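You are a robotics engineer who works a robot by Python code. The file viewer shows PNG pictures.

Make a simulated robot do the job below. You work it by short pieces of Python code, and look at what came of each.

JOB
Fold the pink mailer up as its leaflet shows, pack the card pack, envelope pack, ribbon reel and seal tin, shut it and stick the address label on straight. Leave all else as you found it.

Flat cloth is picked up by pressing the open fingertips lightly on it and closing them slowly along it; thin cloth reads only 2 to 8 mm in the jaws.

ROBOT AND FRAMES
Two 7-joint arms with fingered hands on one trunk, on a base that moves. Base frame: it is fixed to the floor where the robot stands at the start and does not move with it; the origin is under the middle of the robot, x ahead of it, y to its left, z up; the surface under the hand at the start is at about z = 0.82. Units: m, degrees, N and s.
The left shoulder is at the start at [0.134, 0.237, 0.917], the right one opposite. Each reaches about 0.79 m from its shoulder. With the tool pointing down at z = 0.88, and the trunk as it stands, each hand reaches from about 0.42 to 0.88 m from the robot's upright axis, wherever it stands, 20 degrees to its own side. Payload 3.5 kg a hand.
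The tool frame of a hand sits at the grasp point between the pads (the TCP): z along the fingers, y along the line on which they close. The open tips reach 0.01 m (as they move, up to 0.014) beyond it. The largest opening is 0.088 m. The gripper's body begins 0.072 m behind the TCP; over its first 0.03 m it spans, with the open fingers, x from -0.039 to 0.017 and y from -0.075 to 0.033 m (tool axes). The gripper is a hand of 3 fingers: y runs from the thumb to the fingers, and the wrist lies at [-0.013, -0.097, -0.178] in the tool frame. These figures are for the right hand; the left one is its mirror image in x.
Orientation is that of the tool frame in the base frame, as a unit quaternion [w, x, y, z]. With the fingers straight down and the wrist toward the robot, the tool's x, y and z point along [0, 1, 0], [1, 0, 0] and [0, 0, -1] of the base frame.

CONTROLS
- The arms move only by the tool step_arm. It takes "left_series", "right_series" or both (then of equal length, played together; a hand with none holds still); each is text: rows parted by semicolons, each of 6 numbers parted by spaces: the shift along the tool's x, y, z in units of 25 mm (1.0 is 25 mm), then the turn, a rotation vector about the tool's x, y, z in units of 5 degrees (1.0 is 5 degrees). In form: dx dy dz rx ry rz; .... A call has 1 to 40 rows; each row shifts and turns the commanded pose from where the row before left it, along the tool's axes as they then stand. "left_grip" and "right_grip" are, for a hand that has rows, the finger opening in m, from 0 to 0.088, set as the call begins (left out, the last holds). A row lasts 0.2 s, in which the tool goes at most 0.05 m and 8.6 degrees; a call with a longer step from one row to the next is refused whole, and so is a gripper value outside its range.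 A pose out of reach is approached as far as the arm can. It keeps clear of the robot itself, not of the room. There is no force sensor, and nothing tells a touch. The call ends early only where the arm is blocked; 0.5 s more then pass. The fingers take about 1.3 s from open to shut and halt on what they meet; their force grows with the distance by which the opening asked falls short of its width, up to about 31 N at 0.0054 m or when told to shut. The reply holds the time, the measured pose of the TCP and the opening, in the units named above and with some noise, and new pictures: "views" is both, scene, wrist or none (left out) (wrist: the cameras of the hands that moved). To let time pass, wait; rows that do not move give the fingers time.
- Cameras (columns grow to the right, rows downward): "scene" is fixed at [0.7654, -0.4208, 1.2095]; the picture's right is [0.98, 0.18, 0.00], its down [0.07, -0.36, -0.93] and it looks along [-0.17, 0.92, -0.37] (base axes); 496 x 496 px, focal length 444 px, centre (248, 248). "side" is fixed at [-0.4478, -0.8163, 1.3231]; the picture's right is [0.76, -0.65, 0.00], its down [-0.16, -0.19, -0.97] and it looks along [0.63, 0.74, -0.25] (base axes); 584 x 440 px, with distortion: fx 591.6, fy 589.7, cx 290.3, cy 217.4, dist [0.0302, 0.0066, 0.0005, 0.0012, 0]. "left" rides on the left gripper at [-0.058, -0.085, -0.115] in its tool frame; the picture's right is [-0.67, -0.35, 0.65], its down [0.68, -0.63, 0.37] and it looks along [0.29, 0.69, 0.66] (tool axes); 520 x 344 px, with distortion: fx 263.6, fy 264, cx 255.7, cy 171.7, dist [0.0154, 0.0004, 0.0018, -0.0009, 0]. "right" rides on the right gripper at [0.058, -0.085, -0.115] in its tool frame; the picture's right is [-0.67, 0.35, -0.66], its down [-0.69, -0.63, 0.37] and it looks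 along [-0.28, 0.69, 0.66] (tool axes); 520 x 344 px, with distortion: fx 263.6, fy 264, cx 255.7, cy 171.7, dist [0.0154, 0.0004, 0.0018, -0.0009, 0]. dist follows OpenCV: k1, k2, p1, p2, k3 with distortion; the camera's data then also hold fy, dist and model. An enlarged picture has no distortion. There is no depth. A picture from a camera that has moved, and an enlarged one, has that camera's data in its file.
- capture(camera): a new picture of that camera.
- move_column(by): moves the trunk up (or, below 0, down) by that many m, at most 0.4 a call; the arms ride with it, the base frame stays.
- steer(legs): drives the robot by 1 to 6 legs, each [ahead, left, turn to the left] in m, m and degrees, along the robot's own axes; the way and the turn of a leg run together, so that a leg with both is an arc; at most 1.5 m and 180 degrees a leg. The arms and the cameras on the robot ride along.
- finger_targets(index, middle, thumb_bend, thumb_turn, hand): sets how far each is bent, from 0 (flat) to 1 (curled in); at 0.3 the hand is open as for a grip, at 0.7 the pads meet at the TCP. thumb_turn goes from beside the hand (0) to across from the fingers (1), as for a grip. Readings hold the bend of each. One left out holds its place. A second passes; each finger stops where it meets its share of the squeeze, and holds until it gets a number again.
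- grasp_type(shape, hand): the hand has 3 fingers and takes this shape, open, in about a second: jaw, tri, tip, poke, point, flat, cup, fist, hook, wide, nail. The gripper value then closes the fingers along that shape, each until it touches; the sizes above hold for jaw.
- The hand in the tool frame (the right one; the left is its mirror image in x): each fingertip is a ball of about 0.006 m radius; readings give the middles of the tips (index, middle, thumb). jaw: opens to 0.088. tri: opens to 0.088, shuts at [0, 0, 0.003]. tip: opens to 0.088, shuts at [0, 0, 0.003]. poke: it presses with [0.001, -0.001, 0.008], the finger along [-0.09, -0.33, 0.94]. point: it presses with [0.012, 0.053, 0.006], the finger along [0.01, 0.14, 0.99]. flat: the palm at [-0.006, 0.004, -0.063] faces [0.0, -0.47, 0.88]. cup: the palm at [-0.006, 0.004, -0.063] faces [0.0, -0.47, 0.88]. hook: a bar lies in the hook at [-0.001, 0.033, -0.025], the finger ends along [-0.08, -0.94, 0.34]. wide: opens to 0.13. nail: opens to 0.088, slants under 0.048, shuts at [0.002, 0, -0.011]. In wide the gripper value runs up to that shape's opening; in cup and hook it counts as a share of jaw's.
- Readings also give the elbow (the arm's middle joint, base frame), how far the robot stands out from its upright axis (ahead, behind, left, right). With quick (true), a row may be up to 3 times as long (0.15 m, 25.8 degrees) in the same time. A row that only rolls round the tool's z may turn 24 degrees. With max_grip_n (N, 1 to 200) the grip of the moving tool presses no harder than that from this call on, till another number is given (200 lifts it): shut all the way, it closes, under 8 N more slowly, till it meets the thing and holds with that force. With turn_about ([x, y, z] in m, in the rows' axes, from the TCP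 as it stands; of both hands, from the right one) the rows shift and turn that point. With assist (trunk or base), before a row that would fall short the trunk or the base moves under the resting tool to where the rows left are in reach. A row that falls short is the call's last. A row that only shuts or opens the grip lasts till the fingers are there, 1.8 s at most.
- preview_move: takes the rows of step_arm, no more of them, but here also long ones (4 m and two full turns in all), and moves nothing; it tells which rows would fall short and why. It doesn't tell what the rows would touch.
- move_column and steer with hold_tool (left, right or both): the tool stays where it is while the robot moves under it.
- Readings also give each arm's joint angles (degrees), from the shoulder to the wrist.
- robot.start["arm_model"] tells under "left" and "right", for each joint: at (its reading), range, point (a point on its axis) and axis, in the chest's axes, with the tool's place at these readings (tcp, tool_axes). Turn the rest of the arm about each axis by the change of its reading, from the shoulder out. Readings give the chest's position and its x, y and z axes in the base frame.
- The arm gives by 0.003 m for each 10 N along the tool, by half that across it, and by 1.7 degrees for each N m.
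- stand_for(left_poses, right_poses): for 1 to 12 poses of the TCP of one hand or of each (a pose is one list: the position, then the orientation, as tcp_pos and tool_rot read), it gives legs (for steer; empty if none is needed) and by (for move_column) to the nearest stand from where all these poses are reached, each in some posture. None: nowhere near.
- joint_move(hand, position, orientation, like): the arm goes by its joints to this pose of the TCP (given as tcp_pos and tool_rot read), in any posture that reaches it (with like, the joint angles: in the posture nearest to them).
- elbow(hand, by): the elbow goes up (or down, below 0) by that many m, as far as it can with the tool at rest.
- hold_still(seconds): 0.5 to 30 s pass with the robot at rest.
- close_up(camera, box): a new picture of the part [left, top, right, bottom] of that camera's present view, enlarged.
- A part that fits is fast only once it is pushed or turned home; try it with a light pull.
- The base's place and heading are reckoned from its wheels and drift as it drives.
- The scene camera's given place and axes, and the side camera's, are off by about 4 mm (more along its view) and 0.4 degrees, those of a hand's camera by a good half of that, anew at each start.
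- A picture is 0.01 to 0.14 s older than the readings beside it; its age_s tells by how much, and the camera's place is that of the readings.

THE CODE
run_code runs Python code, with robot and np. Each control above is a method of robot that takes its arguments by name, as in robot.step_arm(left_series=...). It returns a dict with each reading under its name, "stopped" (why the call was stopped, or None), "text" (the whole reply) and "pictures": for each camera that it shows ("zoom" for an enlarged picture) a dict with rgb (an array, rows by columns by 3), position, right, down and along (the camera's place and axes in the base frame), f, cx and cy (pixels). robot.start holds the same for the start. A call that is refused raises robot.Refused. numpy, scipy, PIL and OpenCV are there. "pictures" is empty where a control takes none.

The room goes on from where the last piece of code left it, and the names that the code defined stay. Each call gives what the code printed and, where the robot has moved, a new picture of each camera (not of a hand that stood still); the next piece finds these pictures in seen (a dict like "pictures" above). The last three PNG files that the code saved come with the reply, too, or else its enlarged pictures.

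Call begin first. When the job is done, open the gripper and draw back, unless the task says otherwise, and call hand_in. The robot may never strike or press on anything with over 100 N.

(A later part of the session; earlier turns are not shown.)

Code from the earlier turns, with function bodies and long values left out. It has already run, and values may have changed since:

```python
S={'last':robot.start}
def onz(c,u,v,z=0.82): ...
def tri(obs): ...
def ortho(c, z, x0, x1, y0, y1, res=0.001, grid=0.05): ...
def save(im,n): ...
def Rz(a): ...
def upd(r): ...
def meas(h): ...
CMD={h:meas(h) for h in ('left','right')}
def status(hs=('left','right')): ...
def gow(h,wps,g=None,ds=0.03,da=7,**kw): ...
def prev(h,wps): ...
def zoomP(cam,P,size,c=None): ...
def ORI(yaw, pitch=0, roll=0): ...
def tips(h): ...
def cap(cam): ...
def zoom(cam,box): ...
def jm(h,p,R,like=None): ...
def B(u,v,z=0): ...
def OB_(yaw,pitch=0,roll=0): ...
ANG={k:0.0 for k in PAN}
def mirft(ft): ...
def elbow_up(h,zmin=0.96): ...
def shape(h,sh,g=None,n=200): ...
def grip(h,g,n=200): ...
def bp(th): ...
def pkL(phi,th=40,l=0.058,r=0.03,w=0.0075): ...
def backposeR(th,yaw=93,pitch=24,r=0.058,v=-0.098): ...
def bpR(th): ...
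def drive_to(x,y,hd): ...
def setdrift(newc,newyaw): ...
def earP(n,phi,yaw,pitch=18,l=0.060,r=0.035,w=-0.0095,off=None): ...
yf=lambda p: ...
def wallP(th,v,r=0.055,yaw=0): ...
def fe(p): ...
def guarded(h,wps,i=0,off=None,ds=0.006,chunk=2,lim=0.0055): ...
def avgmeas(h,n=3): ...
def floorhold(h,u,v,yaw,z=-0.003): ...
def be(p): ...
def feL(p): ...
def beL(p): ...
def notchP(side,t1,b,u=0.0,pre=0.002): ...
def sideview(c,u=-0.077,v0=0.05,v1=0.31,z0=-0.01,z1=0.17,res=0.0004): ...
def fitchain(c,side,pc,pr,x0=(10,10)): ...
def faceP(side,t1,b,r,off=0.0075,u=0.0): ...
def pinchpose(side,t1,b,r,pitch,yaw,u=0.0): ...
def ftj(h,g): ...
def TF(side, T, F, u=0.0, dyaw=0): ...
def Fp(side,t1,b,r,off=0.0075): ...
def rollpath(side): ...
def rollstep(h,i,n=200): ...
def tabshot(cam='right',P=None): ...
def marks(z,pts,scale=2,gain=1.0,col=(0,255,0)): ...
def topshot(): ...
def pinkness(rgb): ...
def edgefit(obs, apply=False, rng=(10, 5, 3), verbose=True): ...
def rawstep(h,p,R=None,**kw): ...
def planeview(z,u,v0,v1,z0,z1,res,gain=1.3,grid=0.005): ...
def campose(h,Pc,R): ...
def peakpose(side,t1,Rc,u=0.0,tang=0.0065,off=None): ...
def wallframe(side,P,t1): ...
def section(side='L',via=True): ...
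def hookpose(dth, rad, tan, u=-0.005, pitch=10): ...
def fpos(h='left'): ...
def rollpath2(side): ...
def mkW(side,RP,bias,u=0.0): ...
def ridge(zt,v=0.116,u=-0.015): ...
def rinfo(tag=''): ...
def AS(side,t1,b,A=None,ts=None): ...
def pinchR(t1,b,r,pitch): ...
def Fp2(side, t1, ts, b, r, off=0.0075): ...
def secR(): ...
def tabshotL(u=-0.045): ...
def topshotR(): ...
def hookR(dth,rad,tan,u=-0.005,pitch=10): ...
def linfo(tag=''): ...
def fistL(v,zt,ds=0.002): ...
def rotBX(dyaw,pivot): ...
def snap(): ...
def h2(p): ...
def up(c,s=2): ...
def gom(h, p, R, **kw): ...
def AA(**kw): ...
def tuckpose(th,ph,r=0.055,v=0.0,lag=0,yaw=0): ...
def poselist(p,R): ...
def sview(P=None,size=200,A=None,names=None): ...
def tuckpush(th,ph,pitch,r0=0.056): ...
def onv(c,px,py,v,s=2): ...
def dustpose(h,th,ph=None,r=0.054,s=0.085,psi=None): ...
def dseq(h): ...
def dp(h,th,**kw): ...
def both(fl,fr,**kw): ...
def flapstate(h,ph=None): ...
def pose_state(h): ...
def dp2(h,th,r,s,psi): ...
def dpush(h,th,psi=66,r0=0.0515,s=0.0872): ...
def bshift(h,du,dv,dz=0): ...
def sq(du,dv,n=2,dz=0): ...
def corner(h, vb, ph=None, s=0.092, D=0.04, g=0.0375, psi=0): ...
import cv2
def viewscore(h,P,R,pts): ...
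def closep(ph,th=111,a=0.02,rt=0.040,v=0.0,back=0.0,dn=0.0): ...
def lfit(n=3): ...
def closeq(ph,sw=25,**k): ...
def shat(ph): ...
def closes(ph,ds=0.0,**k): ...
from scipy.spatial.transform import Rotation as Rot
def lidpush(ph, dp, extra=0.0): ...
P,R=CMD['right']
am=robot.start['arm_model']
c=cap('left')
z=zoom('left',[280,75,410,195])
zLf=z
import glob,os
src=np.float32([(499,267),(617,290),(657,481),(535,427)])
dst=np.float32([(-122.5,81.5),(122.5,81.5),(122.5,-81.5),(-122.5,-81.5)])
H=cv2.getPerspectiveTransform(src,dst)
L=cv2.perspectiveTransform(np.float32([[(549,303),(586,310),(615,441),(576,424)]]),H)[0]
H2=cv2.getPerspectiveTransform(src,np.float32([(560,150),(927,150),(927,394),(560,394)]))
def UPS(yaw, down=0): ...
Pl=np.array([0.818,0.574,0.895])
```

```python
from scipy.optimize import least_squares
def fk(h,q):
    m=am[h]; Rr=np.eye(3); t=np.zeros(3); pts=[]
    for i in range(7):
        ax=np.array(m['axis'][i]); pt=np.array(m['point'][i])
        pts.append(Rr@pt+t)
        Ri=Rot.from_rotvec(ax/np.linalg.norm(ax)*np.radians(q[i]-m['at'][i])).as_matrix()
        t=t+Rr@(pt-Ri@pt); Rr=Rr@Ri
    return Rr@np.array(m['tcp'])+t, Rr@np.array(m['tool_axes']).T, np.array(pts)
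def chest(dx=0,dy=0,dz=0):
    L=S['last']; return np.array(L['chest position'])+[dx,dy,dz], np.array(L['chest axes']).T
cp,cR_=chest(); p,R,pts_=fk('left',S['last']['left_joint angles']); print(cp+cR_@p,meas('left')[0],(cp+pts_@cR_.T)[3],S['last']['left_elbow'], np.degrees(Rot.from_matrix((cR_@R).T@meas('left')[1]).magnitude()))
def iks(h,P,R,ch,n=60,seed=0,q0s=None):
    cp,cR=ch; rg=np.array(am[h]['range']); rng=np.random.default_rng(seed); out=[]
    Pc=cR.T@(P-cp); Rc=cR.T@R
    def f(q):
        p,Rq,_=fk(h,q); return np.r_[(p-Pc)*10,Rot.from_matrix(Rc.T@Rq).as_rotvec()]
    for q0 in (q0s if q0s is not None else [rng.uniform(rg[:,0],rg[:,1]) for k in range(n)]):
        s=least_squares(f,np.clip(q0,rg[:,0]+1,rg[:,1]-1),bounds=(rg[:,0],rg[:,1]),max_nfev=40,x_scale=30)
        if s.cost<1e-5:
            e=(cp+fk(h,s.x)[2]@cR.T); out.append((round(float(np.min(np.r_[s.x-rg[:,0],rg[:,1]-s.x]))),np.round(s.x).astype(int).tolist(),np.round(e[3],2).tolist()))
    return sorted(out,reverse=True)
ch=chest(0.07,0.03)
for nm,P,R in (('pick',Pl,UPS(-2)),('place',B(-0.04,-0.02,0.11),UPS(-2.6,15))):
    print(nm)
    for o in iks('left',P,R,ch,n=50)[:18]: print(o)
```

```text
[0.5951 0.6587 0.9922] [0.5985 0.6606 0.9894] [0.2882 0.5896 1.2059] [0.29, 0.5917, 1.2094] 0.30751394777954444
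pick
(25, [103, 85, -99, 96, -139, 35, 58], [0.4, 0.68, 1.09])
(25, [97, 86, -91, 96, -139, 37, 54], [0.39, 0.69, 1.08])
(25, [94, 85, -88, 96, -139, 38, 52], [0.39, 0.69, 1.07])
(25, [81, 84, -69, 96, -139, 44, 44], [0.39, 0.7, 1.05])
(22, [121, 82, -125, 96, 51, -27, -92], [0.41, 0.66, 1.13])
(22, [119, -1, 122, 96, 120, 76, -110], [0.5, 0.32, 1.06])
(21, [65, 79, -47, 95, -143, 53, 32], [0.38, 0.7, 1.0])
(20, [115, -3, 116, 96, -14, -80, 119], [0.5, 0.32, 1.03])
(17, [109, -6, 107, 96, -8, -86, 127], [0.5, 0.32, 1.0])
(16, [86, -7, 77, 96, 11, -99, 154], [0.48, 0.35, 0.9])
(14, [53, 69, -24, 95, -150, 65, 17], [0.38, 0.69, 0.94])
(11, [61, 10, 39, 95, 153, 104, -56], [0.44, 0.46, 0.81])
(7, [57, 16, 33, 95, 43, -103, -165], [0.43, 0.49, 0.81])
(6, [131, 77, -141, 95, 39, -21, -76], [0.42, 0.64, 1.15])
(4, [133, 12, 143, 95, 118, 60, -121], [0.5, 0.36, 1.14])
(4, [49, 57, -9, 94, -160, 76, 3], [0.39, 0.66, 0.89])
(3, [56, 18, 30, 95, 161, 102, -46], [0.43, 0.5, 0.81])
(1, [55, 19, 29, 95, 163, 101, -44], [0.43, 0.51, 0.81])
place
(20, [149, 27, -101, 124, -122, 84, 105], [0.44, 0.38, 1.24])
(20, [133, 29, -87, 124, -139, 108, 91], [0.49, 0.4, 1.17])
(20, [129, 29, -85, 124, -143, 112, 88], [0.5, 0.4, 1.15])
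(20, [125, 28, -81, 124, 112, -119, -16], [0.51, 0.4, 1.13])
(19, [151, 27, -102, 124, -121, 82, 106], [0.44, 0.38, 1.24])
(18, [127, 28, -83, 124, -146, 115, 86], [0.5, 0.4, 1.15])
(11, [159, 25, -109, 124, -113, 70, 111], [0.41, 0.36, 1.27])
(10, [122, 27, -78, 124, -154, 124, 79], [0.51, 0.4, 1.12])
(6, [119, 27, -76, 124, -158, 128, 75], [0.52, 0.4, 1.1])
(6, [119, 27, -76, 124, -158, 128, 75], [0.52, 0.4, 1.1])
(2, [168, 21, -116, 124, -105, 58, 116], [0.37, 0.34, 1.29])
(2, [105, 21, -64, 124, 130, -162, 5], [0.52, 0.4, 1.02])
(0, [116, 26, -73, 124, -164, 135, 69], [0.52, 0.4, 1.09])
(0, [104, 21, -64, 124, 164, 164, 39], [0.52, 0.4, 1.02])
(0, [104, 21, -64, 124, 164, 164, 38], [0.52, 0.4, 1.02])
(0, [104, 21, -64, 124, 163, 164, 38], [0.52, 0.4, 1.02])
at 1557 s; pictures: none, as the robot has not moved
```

```python
ch=chest()
seeds=[[103,85,-99,96,-139,35,58],[90,84,-80,90,-139,40,50],[120,60,-100,100,-135,60,80],[140,28,-95,124,-130,95,98],[130,40,-95,110,-130,80,90]]
for nm,P,R in (('start',np.array([0.62,0.52,1.03]),UPS(-2,5)),('pick',Pl,UPS(-2)),('back',Pl+[-0.12,0,0.04],UPS(-2)),('mid',np.array([0.58,0.36,0.97]),UPS(-2,5)),('place',B(-0.04,-0.02,0.11),UPS(-2.6,15)),('out',B(-0.10,-0.02,0.10),UPS(-2.6,15))):
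    print(nm)
    for o in iks('left',P,R,ch,q0s=[np.array(s,float) for s in seeds]): print('  ',o)
```

```text
start
   (22, [78, 105, -44, 122, -124, 71, 31], [0.23, 0.69, 1.11])
   (21, [140, 106, -111, 123, -124, 65, 35], [0.22, 0.69, 1.14])
   (21, [116, 106, -85, 123, -124, 67, 34], [0.23, 0.69, 1.13])
pick
   (51, [100, 75, -96, 71, -111, 28, 31], [0.37, 0.62, 1.07])
   (50, [96, 75, -89, 71, -114, 30, 29], [0.37, 0.63, 1.06])
   (49, [95, 75, -87, 71, -115, 31, 28], [0.37, 0.63, 1.06])
   (38, [108, 73, -109, 71, -106, 22, 36], [0.37, 0.61, 1.09])
back
   (32, [88, 98, -77, 107, -132, 41, 44], [0.27, 0.69, 1.09])
   (31, [110, 98, -103, 107, -133, 36, 50], [0.27, 0.68, 1.11])
   (31, [104, 98, -96, 107, -133, 38, 48], [0.27, 0.68, 1.11])
mid
   (7, [149, 76, -125, 137, -145, 70, 84], [0.32, 0.59, 1.21])
   (7, [149, 75, -126, 137, -144, 69, 85], [0.32, 0.59, 1.21])
   (7, [134, 80, -108, 137, -147, 79, 75], [0.33, 0.61, 1.17])
   (7, [114, 81, -84, 137, -151, 90, 64], [0.34, 0.63, 1.13])
   (7, [110, 81, -79, 137, -152, 92, 62], [0.35, 0.63, 1.12])
place
   (23, [137, 38, -99, 121, -133, 89, 90], [0.41, 0.41, 1.19])
   (21, [126, 38, -88, 121, -143, 103, 80], [0.44, 0.43, 1.15])
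   (21, [126, 38, -88, 121, -143, 103, 80], [0.43, 0.43, 1.15])
   (17, [122, 38, -84, 121, -147, 108, 77], [0.44, 0.43, 1.13])
out
   (14, [146, 33, -103, 130, -128, 85, 105], [0.39, 0.38, 1.23])
   (14, [135, 34, -94, 130, -137, 99, 97], [0.42, 0.39, 1.19])
   (14, [123, 34, -83, 130, -150, 117, 84], [0.44, 0.41, 1.13])
   (6, [164, 26, -118, 129, -114, 60, 118], [0.32, 0.33, 1.29])
at 1557 s; pictures: none, as the robot has not moved
```

```python
gow('left',[(np.array([0.58,0.54,1.10]),ORI(30,20))],ds=0.03)
try:
    jm('left',np.array([0.63,0.50,1.10]),UPS(-2,5),like=[116,100,-88,115,-124,62,36])
except robot.Refused as e: print('refused',e)
status()
```

```text
left p [0.5787 0.5395 1.1023] err mm [-1.3 -0.5  2.3] deg [ 0.1 -0.  -0. ] w 0.038 q [-4.8, 124.2, 48.7, 110.1, 102.1, -97.0, 105.1] elb [0.2173, 0.6565, 1.1883]
clock 1558.8 trunk [-0.115, 0.339] base [0.0181, 0.1866, -2.5]
left p [0.6303 0.4998 1.1   ] err mm [ 0.3 -0.2  0. ] deg [0.1 0.3 0. ] w 0.038 q [119.1, 100.2, -75.2, 116.0, -121.1, 81.2, 25.1] elb [0.252, 0.6774, 1.1414]
clock 1562.7 trunk [-0.115, 0.339] base [0.0181, 0.1866, -2.5]
left p [0.6303 0.4998 1.1   ] err mm [ 0.3 -0.2  0. ] deg [0.1 0.3 0. ] w 0.038 q [119.1, 100.2, -75.2, 116.0, -121.1, 81.2, 25.1] elb [0.252, 0.6774, 1.1414]
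right p [ 0.526  -0.0092  0.989 ] err mm [-0.6  0.5 -1. ] deg [ 0.1  0.  -0.1] w 0.0394 q [72.2, 79.2, -25.0, 120.2, 116.7, -78.3, 32.7] elb [0.2805, -0.3166, 1.0314]
clock 1562.7 trunk [-0.115, 0.339] base [0.0181, 0.1866, -2.5]
at 1563 s; pictures: scene, left, side
```

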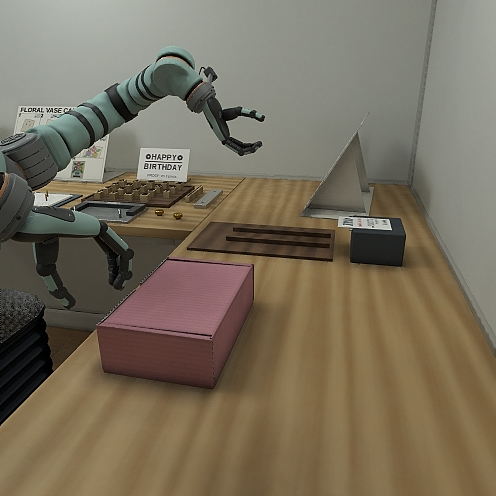

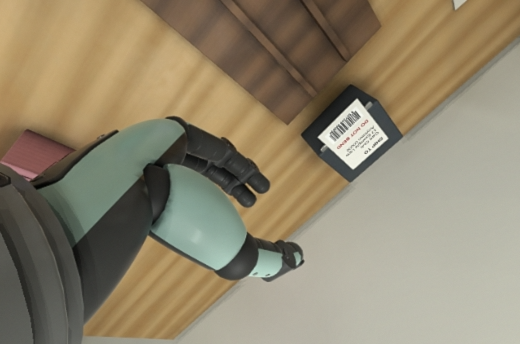

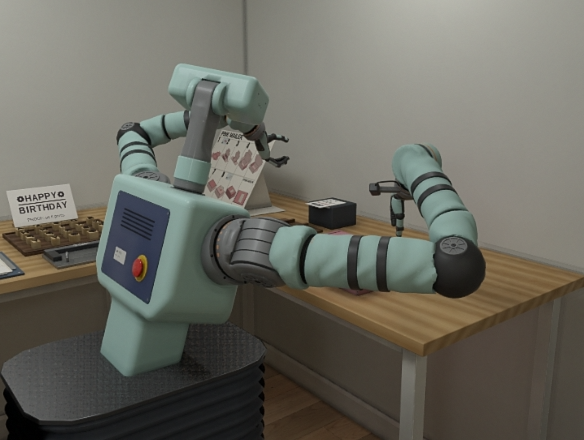

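```python
RU=UPS(-2,0)
wp=[(np.array([0.74,0.574,0.93]),RU),(Pl,RU),(Pl+[-0.11,0,0.04],RU),(np.array([0.65,0.40,0.97]),UPS(-2,5)),(B(-0.01,-0.02,0.14),UPS(-2.6,10)),(B(-0.04,-0.02,0.10),UPS(-2.6,14)),(B(-0.10,-0.02,0.10),UPS(-2.6,14))]
prev('left',wp)
gow('left',[(np.array([0.80,0.50,0.985]),RU)],ds=0.03)
upd(robot.hold_still(seconds=0.5)); cH=cap('left'); zH=zoomP('left',np.array([0.862,0.572,0.895]),200,cH)
gow('left',[(np.array([0.76,0.57,0.92]),RU)],ds=0.03)
upd(robot.hold_still(seconds=0.5)); cI=cap('left'); zI=zoomP('left',np.array([0.862,0.572,0.895]),200,cI)
save(up(zH),'a.png'); save(up(zI),'b.png')
save(np.hstack([ortho(c,0.895,0.78,0.95,0.51,0.64,0.00025,0.01) for c in (zH,zI)]),'c.png')
```

```text
every row is in reach
left fingertips at the last pose, as now bent (base frame): [[0.462, 0.168, 0.895], [0.461, 0.154, 0.895], [0.474, 0.163, 0.944]]
left p [0.8017 0.5005 0.9849] err mm [ 1.7  0.5 -0.1] deg [ 0.3  0.3 -0. ] w 0.038 q [103.9, 76.6, -81.8, 84.5, -127.2, 51.9, 32.9] elb [0.3638, 0.6246, 1.0936]
clock 1564.6 trunk [-0.115, 0.339] base [0.0181, 0.1866, -2.5]
left p [0.7589 0.5698 0.9188] err mm [-1.1 -0.2 -1.2] deg [0.3 0.2 0.1] w 0.038 q [91.3, 86.4, -81.6, 91.4, -128.7, 38.3, 39.2] elb [0.3123, 0.6641, 1.0798]
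clock 1566.5 trunk [-0.115, 0.339] base [0.0181, 0.1866, -2.5]
at 1567 s; pictures: scene, left, side, a.png, b.png, c.png
```

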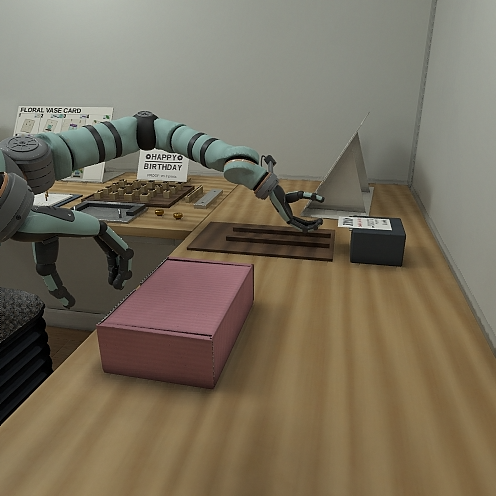

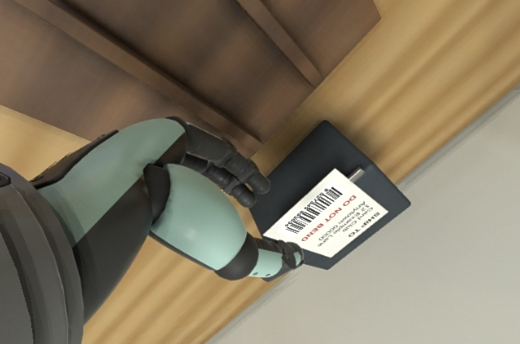

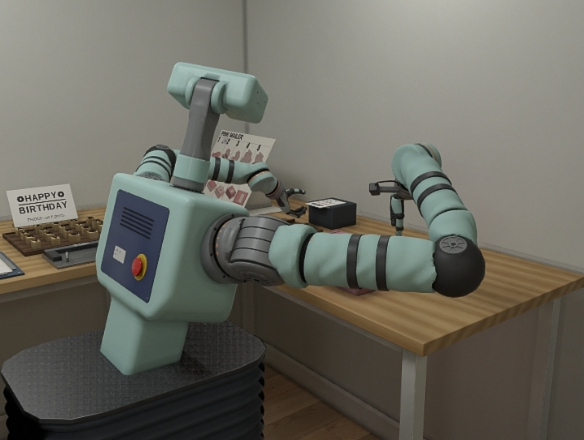

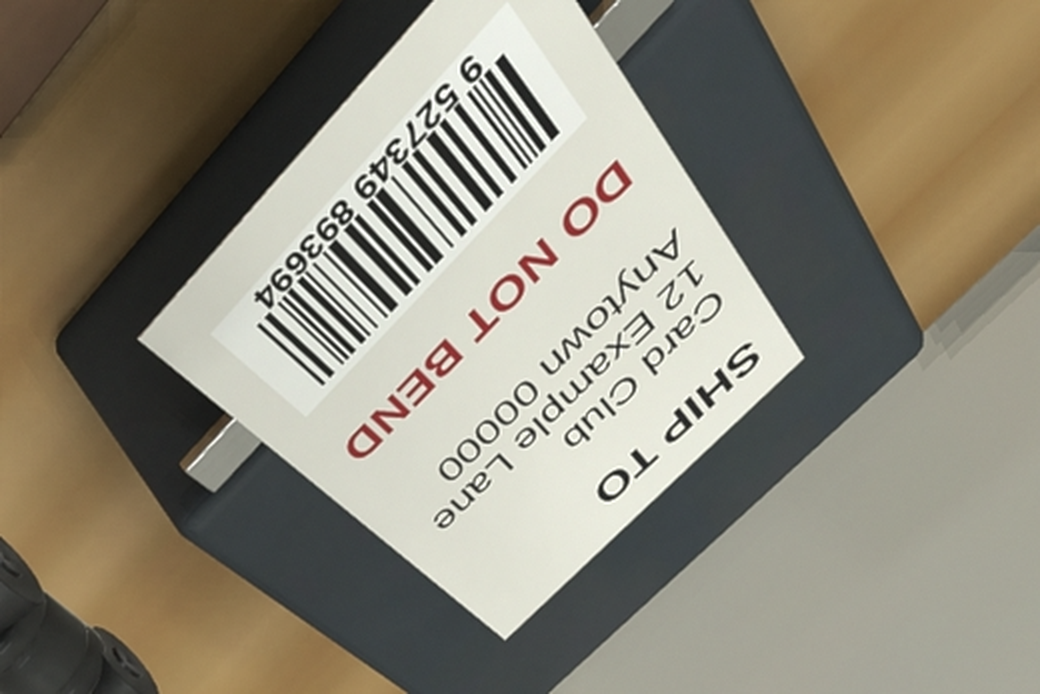

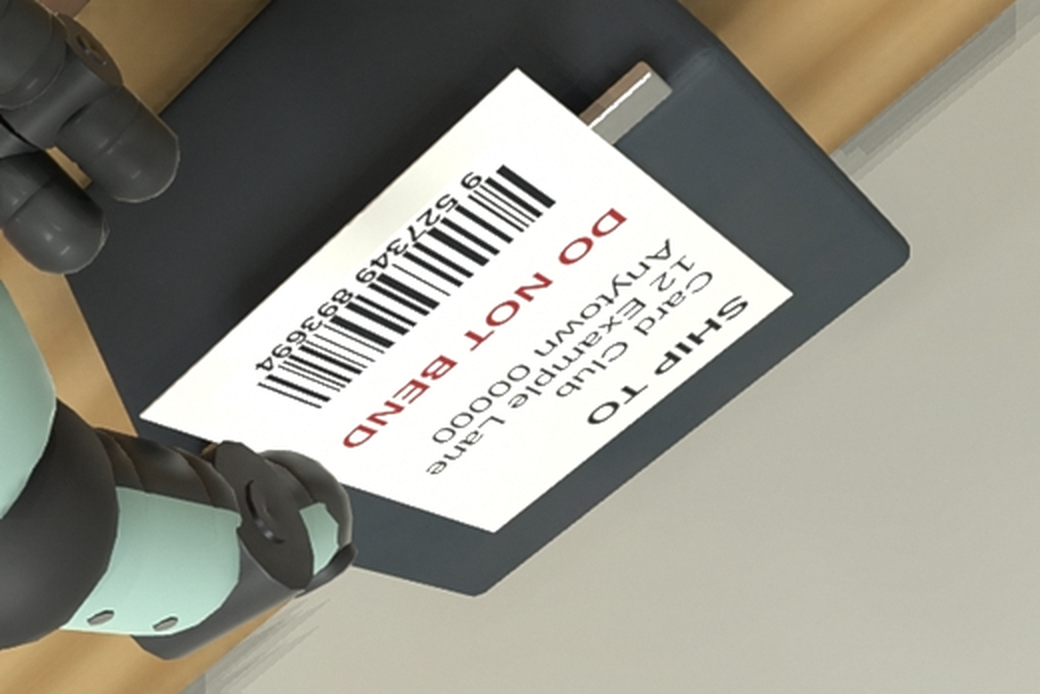

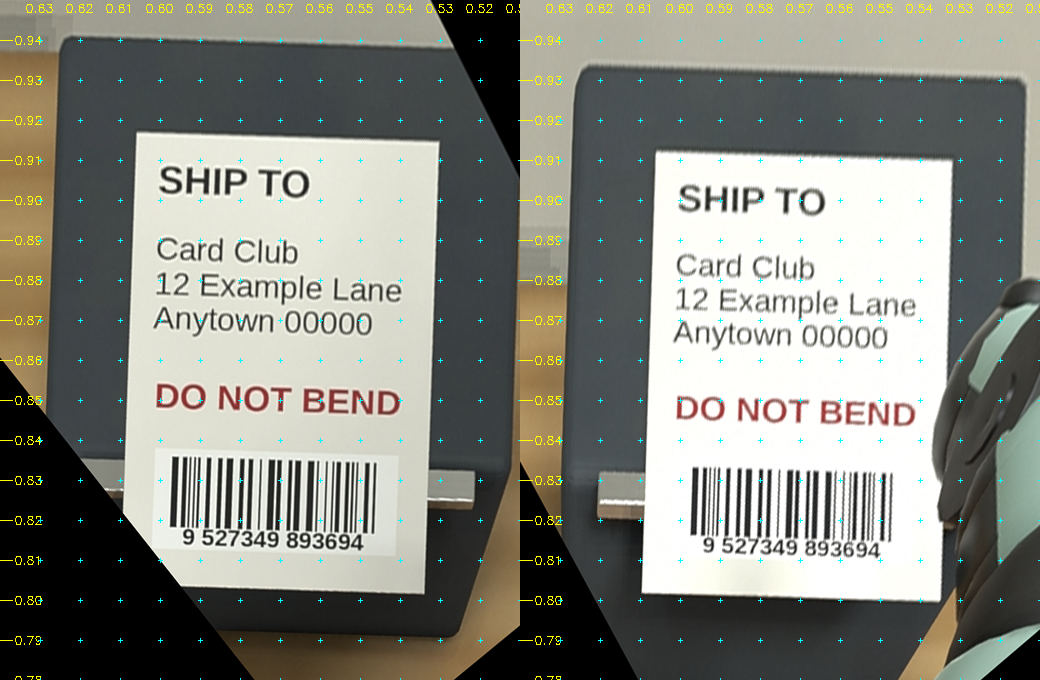

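```python
LC={}
for k,a,b in (('nr',(138,339),(139,416)),('fr',(506,639),(496,532)),('fl',(803,357),(792,294))):
    LC[k],r=tri([(zH,*h2(a)),(zI,*h2(b))]); print(k,LC[k].round(4),np.round(np.array(r)*1000,1))
print(np.linalg.norm(LC['fr']-LC['nr']),np.linalg.norm(LC['fr']-LC['fl']))
for zz in (0.892,0.893,0.894,0.895):
    q={k:onz(zI,*h2(p),zz) for k,p in (('nl',(517,68)),('nr',(139,416)),('fr',(496,532)),('fl',(792,294)))}
    print(zz,{k:np.round(v[:2],4).tolist() for k,v in q.items()},np.round([np.linalg.norm(q['fr']-q['nr']),np.linalg.norm(q['fl']-q['nl']),np.linalg.norm(q['nl']-q['nr']),np.linalg.norm(q['fl']-q['fr'])],4))
```

```text
nr [0.8028 0.5336 0.8931] [0.3 0.3]
fr [0.918  0.5299 0.8921] [0.4 0.4]
fl [0.9193 0.6059 0.8924] [0.7 0.7]
0.11532215069957463 0.07605470442159624
0.892 {'nl': [0.8062, 0.6092], 'nr': [0.8039, 0.5326], 'fr': [0.9177, 0.5296], 'fl': [0.9191, 0.6054]} [0.1138 0.113  0.0766 0.0758]
0.893 {'nl': [0.8048, 0.6094], 'nr': [0.8025, 0.5334], 'fr': [0.9153, 0.5305], 'fl': [0.9167, 0.6056]} [0.1128 0.112  0.076  0.0751]
0.894 {'nl': [0.8034, 0.6095], 'nr': [0.8012, 0.5343], 'fr': [0.9129, 0.5314], 'fl': [0.9144, 0.6058]} [0.1118 0.111  0.0753 0.0745]
0.895 {'nl': [0.802, 0.6097], 'nr': [0.7998, 0.5351], 'fr': [0.9106, 0.5322], 'fl': [0.912, 0.606]} [0.1108 0.1101 0.0746 0.0738]
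at 1567 s; pictures: none, as the robot has not moved
```

```python
RU=UPS(-1.7,0); PL=np.array([0.8135,0.5708,0.8925])
gow('left',[(PL+[-0.03,0.001,0.0],RU)],g=0.026,ds=0.015)
m=avgmeas('left',3); print(m)
b=(m[0] if isinstance(m,tuple) else m)-CMD['left'][0]; print(b); LB=np.clip(b,-0.003,0.003)
gow('left',[(PL-LB,RU)],ds=0.006)
print(tips('left'))
save(up(zoomP('scene',np.array([0.81,0.57,0.89]),84)),'a.png')
c=cap('left'); save(up(c),'b.png')
```

```text
left p [0.7832 0.5723 0.892 ] err mm [-0.3  0.5 -0.5] deg [ 0.1  0.1 -0.1] w 0.0214 q [89.0, 80.9, -81.5, 83.9, -128.3, 35.2, 38.9] elb [0.3363, 0.6533, 1.0619]
clock 1568.0 trunk [-0.115, 0.339] base [0.0181, 0.1866, -2.5]
(array([0.7829, 0.5723, 0.8921]), array([[-0.0297, -0.0043,  0.9996],
       [-0.9996,  0.0037, -0.0297],
       [-0.0036, -1.    , -0.0044]]))
[-0.0006  0.0005 -0.0004]
left p [0.8138 0.5705 0.8924] err mm [-0.3  0.2 -0.5] deg [0.2 0.3 0. ] w 0.0244 q [90.5, 75.1, -81.6, 73.9, -121.2, 34.4, 30.8] elb [0.3607, 0.6328, 1.0494]
clock 1571.1 trunk [-0.115, 0.339] base [0.0181, 0.1866, -2.5]
[[0.8159 0.5754 0.8733]
 [0.8165 0.5617 0.8738]
 [0.8169 0.57   0.9115]]
at 1571 s; pictures: scene, left, side, a.png, b.png
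```

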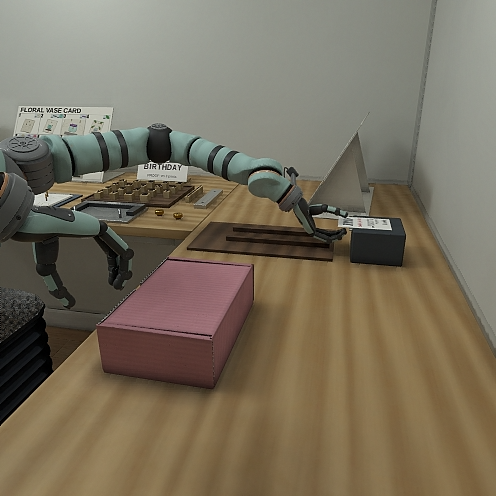

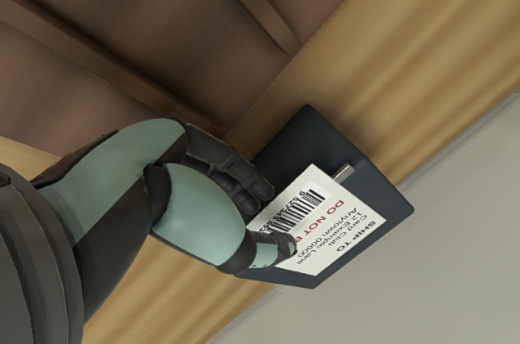

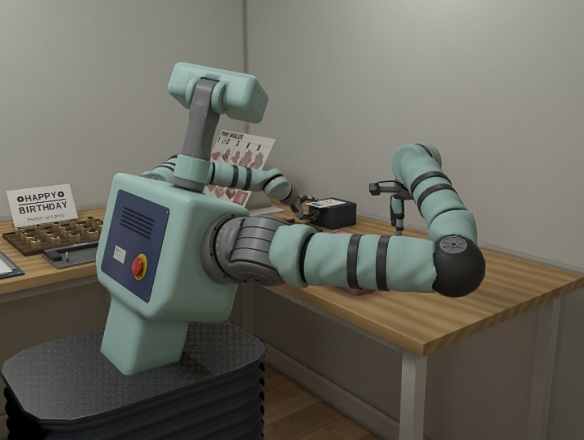

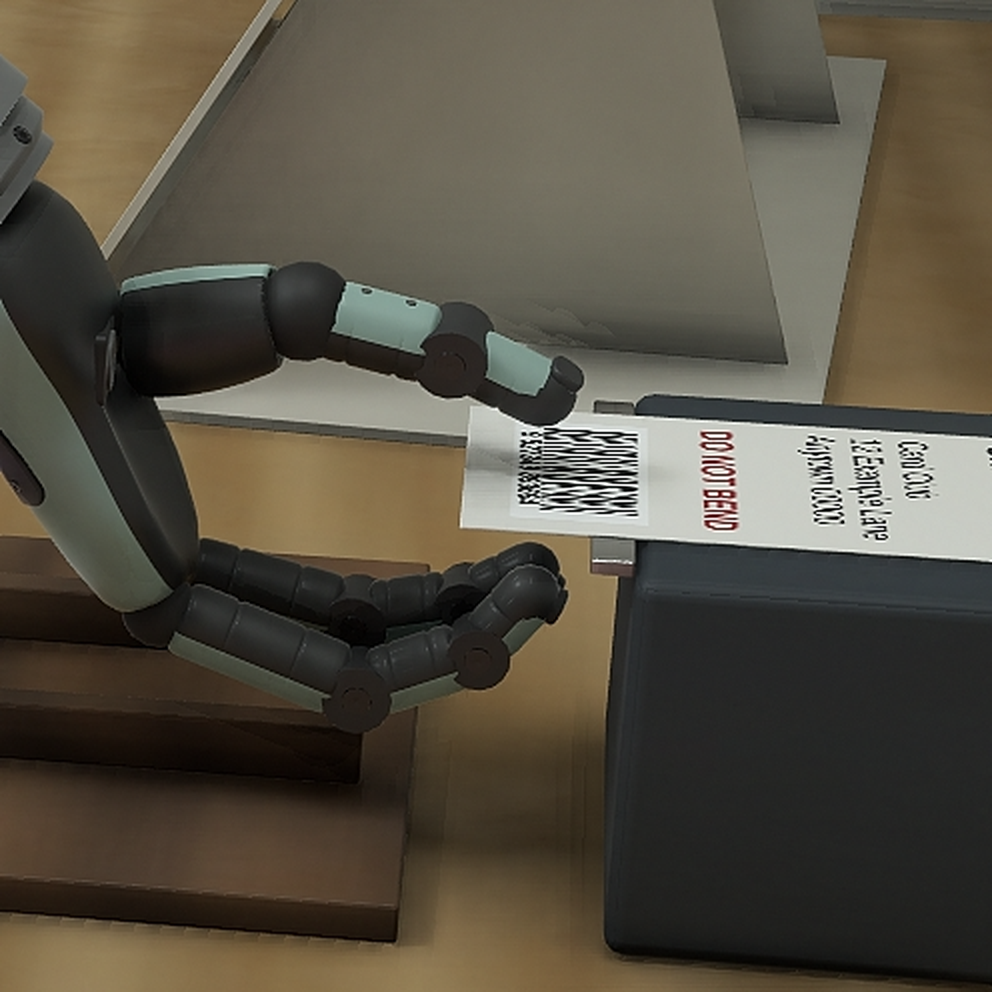

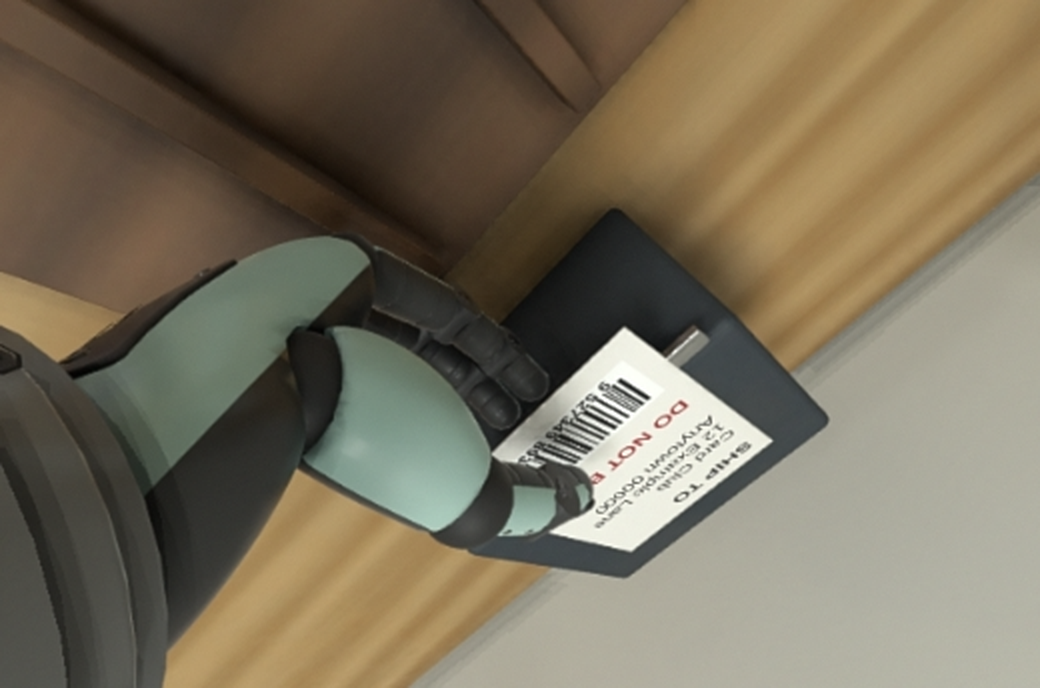

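```python
grip('left',0.0,10)
print(S['last']['left_width'],S['last']['left_fingertips'])
save(up(zoomP('scene',np.array([0.84,0.57,0.89]),84)),'a.png')
P,R=CMD['left']; xh=R[:,2]
gow('left',[(P-0.010*xh+[0,0,0.003],R)],ds=0.002)
print(S['last']['left_width'],S['last']['left_fingertips'])
save(up(zoomP('scene',np.array([0.84,0.57,0.89]),84)),'b.png')
c=cap('left'); save(up(c),'c.png')
```

```text
0.0009 [[-0.005, 0.0031, 0.0024], [0.0084, 0.0028, 0.0033], [0.0003, -0.0063, 0.0017]]
left p [0.8032 0.5711 0.8957] err mm [-0.9  0.5 -0.2] deg [0.2 0.2 0.2] w 0.0001 q [93.7, 78.4, -85.2, 78.6, -122.6, 34.3, 34.6] elb [0.3513, 0.6392, 1.057]
clock 1574.3 trunk [-0.115, 0.339] base [0.018, 0.1866, -2.5]
0.0001 [[-0.006, 0.0045, 0.0035], [0.0084, 0.0028, 0.0033], [0.0001, -0.0052, 0.0019]]
at 1574 s; pictures: scene, left, side, a.png, b.png, c.png
```

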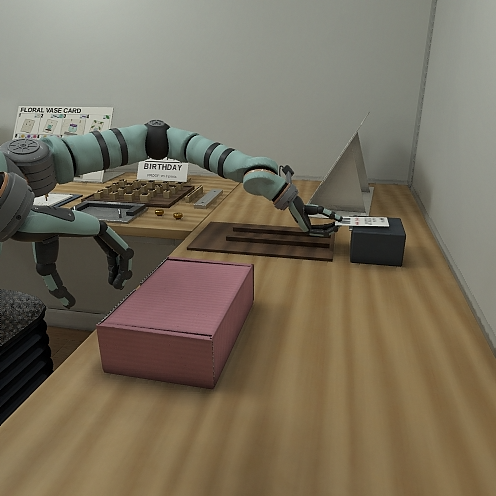

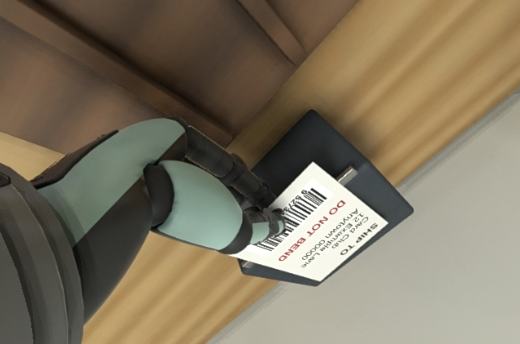

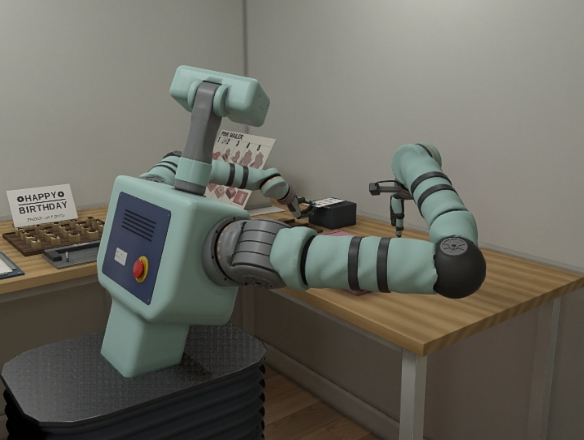

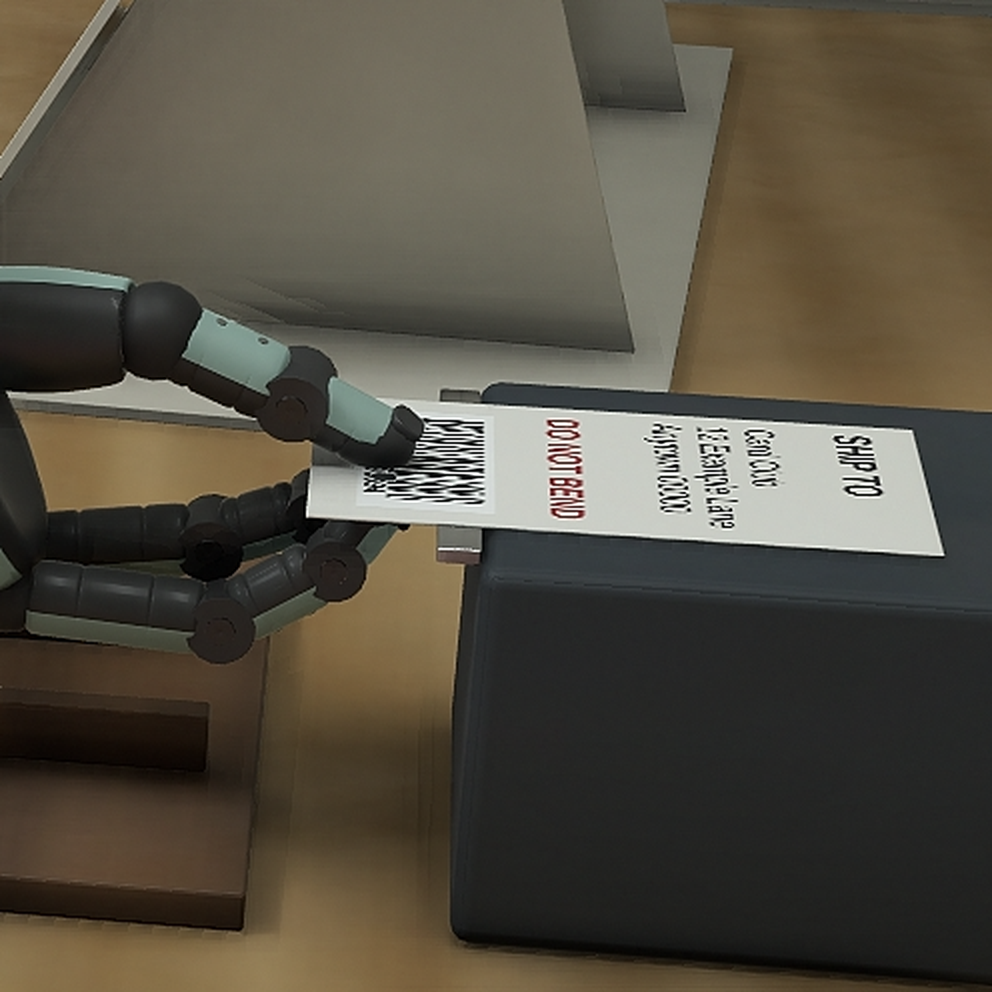

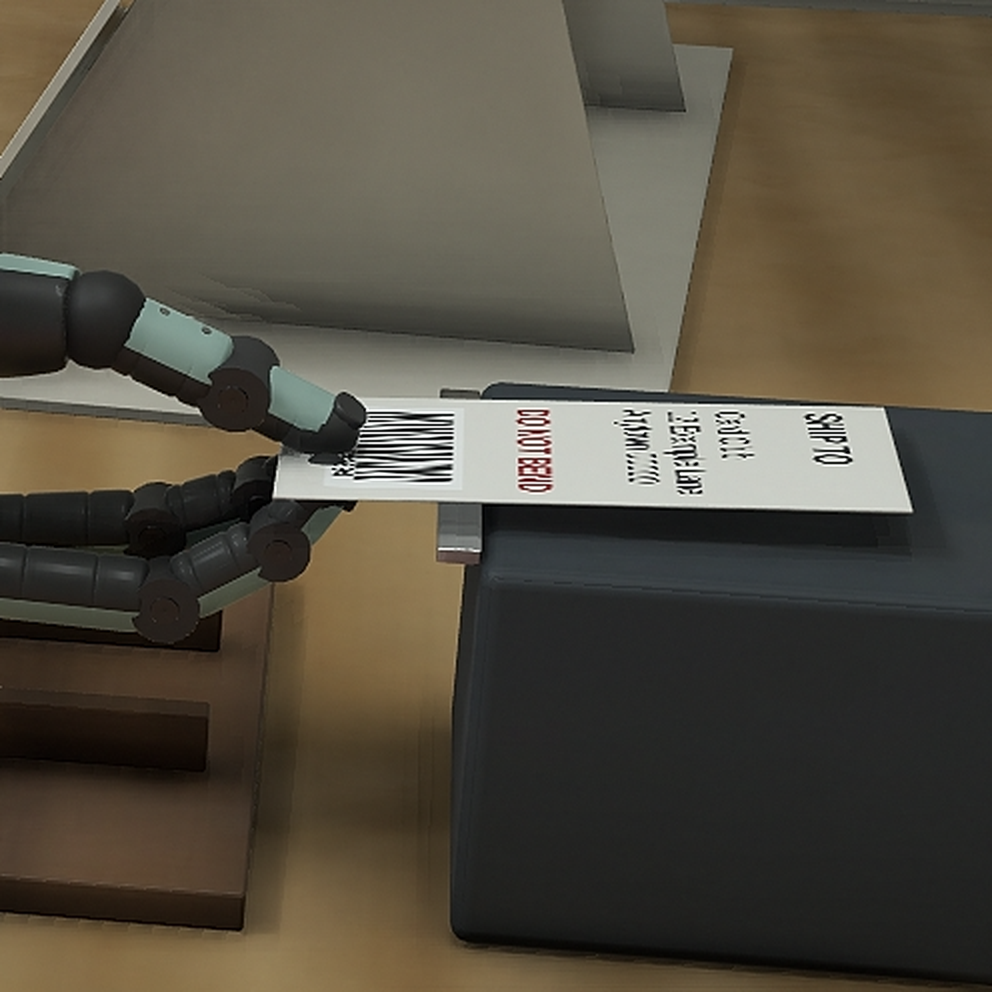

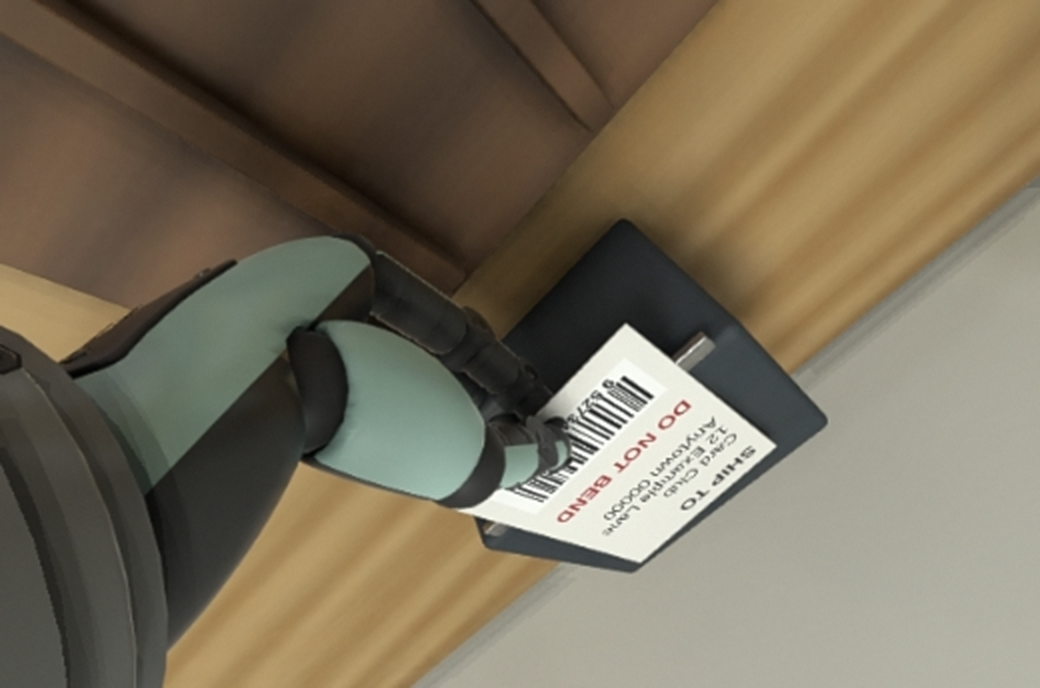

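```python
gow('left',[(P-0.02*xh+[0,0,0.02],R),(P-0.06*xh+[0,-0.02,0.05],R)],ds=0.01)
z1=zoom('left',[215,140,425,300]); 
upd(robot.hold_still(seconds=3))
z2=zoom('left',[215,140,425,300])
print(S['last']['left_width'],S['last']['left_fingertips'])
save(np.vstack([up(z1),up(z2)]),'a.png')
zs=zoomP('scene',meas('left')[0]+0.04*xh,84); save(up(zs),'b.png')
```

```text
left p [0.7529 0.5518 0.9433] err mm [-1.2 -0.3  0.4] deg [0.1 0.1 0.1] w 0.0001 q [97.3, 88.0, -83.2, 95.6, -129.8, 44.0, 40.0] elb [0.3114, 0.6627, 1.0861]
clock 1576.3 trunk [-0.115, 0.339] base [0.0181, 0.1866, -2.5]
0.0001 [[-0.006, 0.0045, 0.0035], [0.0082, 0.0021, 0.0037], [0.0001, -0.0052, 0.0019]]
at 1579 s; pictures: scene, left, side, a.png, b.png
```

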